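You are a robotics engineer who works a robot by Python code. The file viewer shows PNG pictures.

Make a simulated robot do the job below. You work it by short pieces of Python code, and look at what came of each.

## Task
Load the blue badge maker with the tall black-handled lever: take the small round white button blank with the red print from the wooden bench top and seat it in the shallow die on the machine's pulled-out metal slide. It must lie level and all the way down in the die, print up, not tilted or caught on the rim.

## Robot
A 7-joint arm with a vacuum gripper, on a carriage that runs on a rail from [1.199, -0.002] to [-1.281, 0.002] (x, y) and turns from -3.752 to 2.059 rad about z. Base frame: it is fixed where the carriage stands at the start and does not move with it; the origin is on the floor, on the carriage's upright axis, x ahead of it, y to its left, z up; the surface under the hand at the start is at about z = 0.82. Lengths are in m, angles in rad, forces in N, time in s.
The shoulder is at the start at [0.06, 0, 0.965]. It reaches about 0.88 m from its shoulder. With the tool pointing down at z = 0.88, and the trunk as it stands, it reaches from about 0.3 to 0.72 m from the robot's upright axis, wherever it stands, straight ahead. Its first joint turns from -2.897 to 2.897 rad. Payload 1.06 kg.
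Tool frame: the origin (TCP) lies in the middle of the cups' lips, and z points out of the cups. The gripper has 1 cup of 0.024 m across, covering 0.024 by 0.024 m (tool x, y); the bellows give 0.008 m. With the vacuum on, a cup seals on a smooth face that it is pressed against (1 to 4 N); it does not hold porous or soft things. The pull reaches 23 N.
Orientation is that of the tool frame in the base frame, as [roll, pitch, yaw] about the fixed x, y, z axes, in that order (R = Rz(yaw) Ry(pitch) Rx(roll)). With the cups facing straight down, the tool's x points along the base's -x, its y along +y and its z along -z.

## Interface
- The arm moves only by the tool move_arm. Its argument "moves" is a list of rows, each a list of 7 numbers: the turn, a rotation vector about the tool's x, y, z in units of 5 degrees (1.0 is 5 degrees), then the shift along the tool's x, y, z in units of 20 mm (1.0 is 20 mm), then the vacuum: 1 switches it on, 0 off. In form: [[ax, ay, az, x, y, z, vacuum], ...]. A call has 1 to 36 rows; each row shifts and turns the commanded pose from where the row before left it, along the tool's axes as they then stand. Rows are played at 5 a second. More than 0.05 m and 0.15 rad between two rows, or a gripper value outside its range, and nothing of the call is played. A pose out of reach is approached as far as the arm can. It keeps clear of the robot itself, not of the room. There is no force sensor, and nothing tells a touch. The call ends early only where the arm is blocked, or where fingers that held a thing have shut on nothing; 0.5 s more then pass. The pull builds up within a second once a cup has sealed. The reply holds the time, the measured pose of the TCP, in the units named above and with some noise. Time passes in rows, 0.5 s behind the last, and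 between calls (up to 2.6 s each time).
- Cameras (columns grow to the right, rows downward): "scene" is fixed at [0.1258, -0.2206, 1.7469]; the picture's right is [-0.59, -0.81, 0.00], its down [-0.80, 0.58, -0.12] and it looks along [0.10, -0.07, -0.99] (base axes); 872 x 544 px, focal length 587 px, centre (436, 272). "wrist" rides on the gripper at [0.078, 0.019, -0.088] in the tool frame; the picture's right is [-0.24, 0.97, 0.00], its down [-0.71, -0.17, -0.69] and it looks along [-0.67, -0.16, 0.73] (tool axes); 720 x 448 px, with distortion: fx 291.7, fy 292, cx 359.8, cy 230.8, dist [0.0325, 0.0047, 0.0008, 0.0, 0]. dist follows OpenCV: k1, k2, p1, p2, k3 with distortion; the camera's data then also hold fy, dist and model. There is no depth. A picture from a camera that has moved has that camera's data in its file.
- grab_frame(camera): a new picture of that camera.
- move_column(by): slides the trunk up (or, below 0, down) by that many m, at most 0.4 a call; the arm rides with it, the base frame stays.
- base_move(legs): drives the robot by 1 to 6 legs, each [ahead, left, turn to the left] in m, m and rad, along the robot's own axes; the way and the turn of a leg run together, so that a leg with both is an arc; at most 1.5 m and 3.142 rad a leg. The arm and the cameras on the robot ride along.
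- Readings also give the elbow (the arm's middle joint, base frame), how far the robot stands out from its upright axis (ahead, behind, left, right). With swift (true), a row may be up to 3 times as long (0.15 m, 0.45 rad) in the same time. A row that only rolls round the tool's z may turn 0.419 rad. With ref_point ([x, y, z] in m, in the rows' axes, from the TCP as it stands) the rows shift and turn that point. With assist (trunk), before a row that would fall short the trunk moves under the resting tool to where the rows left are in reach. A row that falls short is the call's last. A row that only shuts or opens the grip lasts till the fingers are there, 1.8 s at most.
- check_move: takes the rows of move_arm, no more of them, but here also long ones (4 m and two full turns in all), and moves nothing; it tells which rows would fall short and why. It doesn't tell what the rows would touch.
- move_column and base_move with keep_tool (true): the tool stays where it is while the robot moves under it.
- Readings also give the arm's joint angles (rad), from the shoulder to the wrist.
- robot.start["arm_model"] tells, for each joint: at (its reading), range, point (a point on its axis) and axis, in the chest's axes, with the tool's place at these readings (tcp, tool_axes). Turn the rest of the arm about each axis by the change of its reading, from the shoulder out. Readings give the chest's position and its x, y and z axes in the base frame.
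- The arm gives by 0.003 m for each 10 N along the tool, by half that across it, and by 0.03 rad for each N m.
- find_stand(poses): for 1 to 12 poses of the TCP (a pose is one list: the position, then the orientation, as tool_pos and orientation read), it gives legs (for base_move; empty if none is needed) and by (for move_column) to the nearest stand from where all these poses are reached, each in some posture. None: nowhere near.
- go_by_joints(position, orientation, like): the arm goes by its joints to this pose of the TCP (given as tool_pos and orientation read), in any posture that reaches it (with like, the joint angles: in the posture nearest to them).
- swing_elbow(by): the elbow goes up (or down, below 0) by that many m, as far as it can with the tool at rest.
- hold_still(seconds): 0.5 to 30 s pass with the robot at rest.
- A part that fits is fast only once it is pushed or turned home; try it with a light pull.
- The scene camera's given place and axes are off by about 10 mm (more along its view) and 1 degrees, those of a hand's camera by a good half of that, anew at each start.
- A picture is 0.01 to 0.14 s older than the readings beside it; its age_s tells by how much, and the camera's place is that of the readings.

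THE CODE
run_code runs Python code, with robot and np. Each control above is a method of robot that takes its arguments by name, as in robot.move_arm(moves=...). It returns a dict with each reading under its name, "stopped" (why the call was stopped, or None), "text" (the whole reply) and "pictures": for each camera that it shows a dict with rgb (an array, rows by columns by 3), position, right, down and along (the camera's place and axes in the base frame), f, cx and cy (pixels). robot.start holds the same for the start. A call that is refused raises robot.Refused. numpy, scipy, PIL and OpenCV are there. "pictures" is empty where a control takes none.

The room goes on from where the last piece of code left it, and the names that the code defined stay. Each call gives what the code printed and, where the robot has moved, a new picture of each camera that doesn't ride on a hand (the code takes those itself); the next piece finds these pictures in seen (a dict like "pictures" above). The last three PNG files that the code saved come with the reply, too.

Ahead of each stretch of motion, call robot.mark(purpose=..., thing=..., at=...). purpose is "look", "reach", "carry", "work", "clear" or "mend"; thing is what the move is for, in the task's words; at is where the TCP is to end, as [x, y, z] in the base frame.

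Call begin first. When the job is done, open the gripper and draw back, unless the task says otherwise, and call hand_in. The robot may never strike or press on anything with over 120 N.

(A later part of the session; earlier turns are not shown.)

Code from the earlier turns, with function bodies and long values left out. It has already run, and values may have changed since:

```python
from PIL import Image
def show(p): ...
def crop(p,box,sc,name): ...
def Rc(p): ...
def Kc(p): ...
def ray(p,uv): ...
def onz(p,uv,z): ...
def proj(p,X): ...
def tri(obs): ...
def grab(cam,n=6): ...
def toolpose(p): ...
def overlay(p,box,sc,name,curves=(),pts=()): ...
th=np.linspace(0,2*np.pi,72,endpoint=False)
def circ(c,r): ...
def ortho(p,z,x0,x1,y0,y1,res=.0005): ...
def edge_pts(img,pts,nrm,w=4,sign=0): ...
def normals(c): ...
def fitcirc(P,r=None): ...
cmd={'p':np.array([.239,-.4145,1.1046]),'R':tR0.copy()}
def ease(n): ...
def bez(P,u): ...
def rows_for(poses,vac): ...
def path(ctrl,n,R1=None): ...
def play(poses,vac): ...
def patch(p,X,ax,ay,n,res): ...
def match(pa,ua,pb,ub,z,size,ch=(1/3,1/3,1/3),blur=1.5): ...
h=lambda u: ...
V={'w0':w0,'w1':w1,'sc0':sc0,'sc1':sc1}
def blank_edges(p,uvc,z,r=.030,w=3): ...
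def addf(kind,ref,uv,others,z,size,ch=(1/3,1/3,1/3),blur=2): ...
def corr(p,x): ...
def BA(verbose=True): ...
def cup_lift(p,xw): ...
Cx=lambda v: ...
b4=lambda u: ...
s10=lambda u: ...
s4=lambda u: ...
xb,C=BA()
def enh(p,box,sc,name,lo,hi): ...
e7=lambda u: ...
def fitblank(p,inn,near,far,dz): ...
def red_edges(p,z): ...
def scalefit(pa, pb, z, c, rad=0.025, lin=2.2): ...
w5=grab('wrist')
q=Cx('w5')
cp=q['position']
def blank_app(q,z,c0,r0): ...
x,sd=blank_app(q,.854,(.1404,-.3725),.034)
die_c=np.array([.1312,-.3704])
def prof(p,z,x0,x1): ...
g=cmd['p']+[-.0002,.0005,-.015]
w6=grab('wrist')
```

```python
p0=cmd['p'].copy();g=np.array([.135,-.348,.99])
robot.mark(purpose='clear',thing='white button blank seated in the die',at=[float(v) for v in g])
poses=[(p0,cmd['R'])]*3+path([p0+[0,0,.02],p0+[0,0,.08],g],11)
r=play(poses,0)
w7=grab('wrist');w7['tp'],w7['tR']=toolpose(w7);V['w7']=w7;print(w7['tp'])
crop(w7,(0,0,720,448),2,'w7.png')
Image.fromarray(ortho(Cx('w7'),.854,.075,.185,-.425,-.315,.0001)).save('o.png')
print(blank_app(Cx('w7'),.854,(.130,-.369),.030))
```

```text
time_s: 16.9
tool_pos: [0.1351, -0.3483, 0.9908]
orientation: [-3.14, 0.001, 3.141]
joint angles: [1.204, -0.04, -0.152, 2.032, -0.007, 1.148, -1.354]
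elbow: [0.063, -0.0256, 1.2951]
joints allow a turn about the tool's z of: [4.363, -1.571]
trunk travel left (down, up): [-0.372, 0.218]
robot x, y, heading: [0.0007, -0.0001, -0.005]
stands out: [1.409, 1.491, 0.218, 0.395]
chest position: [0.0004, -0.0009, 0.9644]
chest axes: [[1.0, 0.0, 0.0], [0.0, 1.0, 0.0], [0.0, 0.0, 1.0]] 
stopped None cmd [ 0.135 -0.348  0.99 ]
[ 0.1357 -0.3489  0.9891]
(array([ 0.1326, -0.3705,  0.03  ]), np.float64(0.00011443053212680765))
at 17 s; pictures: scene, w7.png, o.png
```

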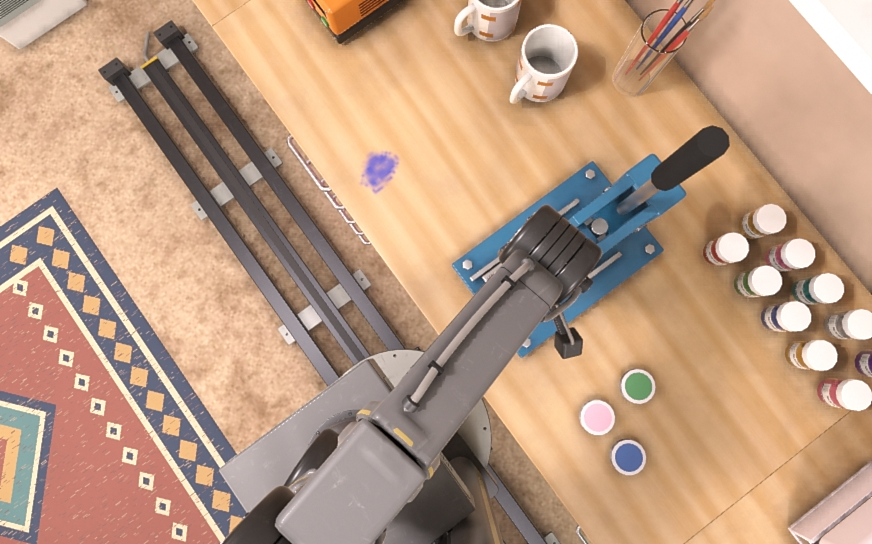

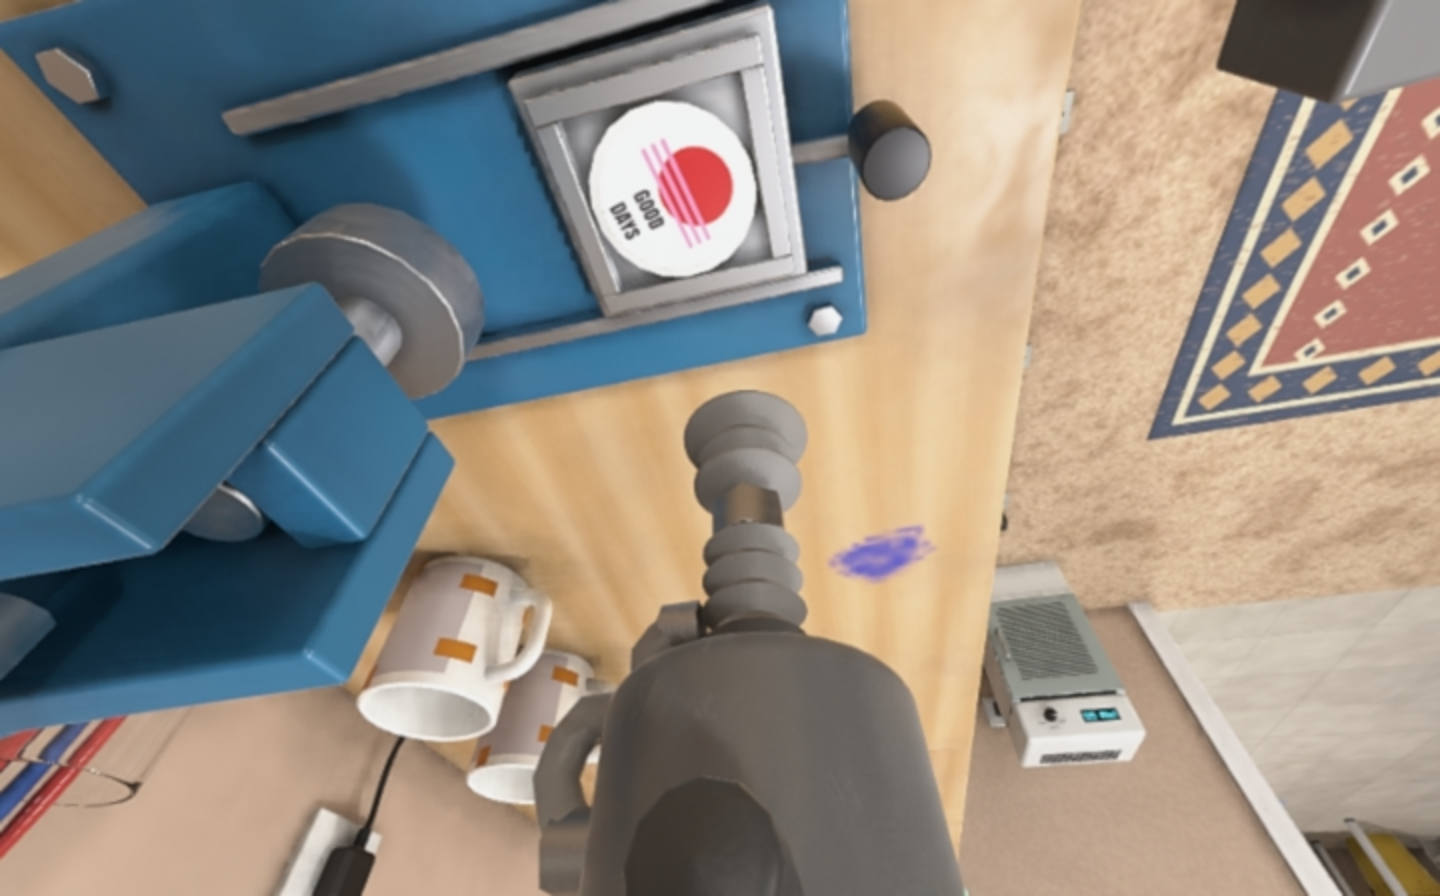

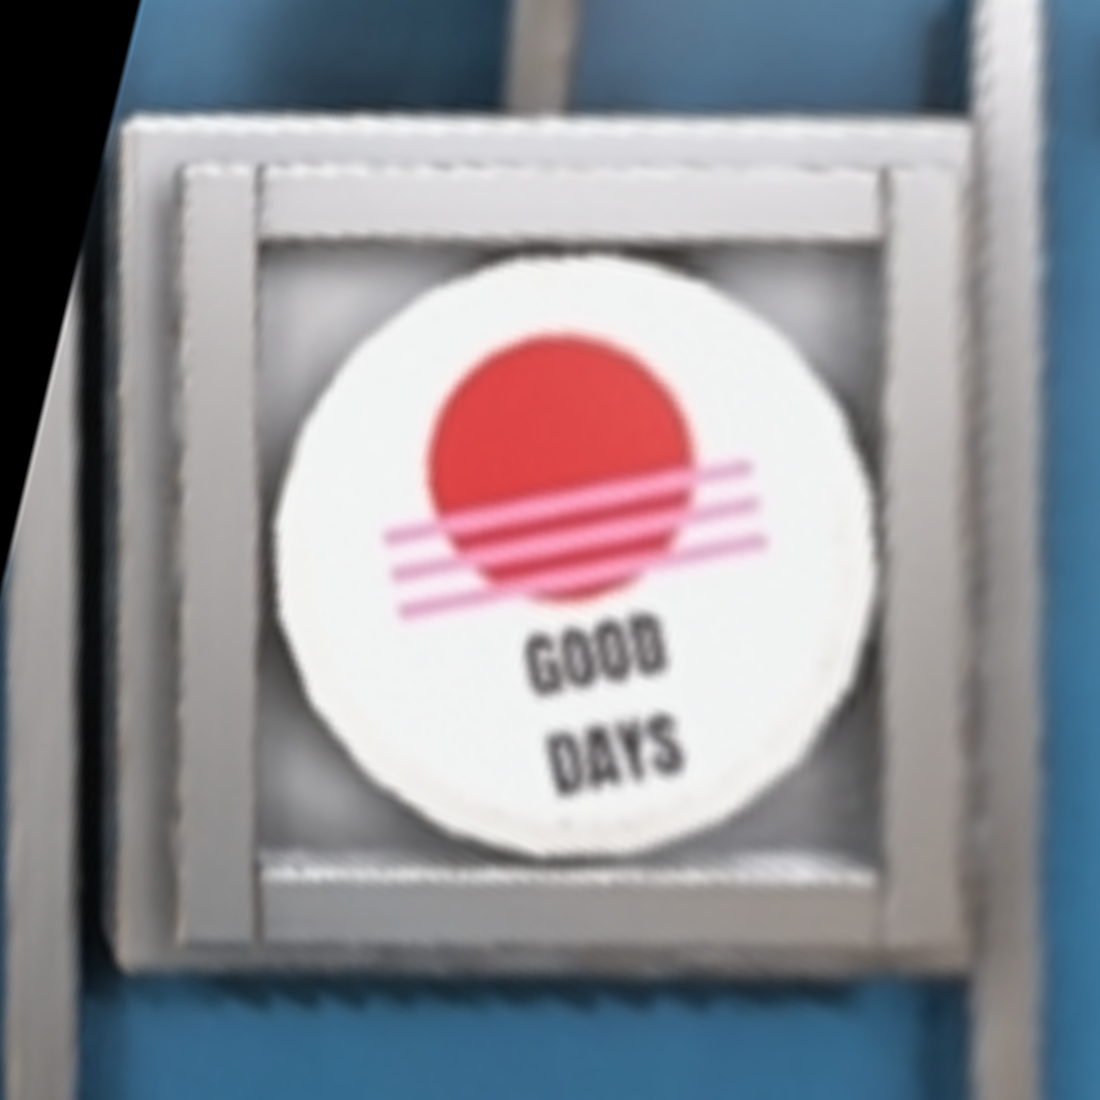

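Request:
hand_in()

```text
Handed in.
```

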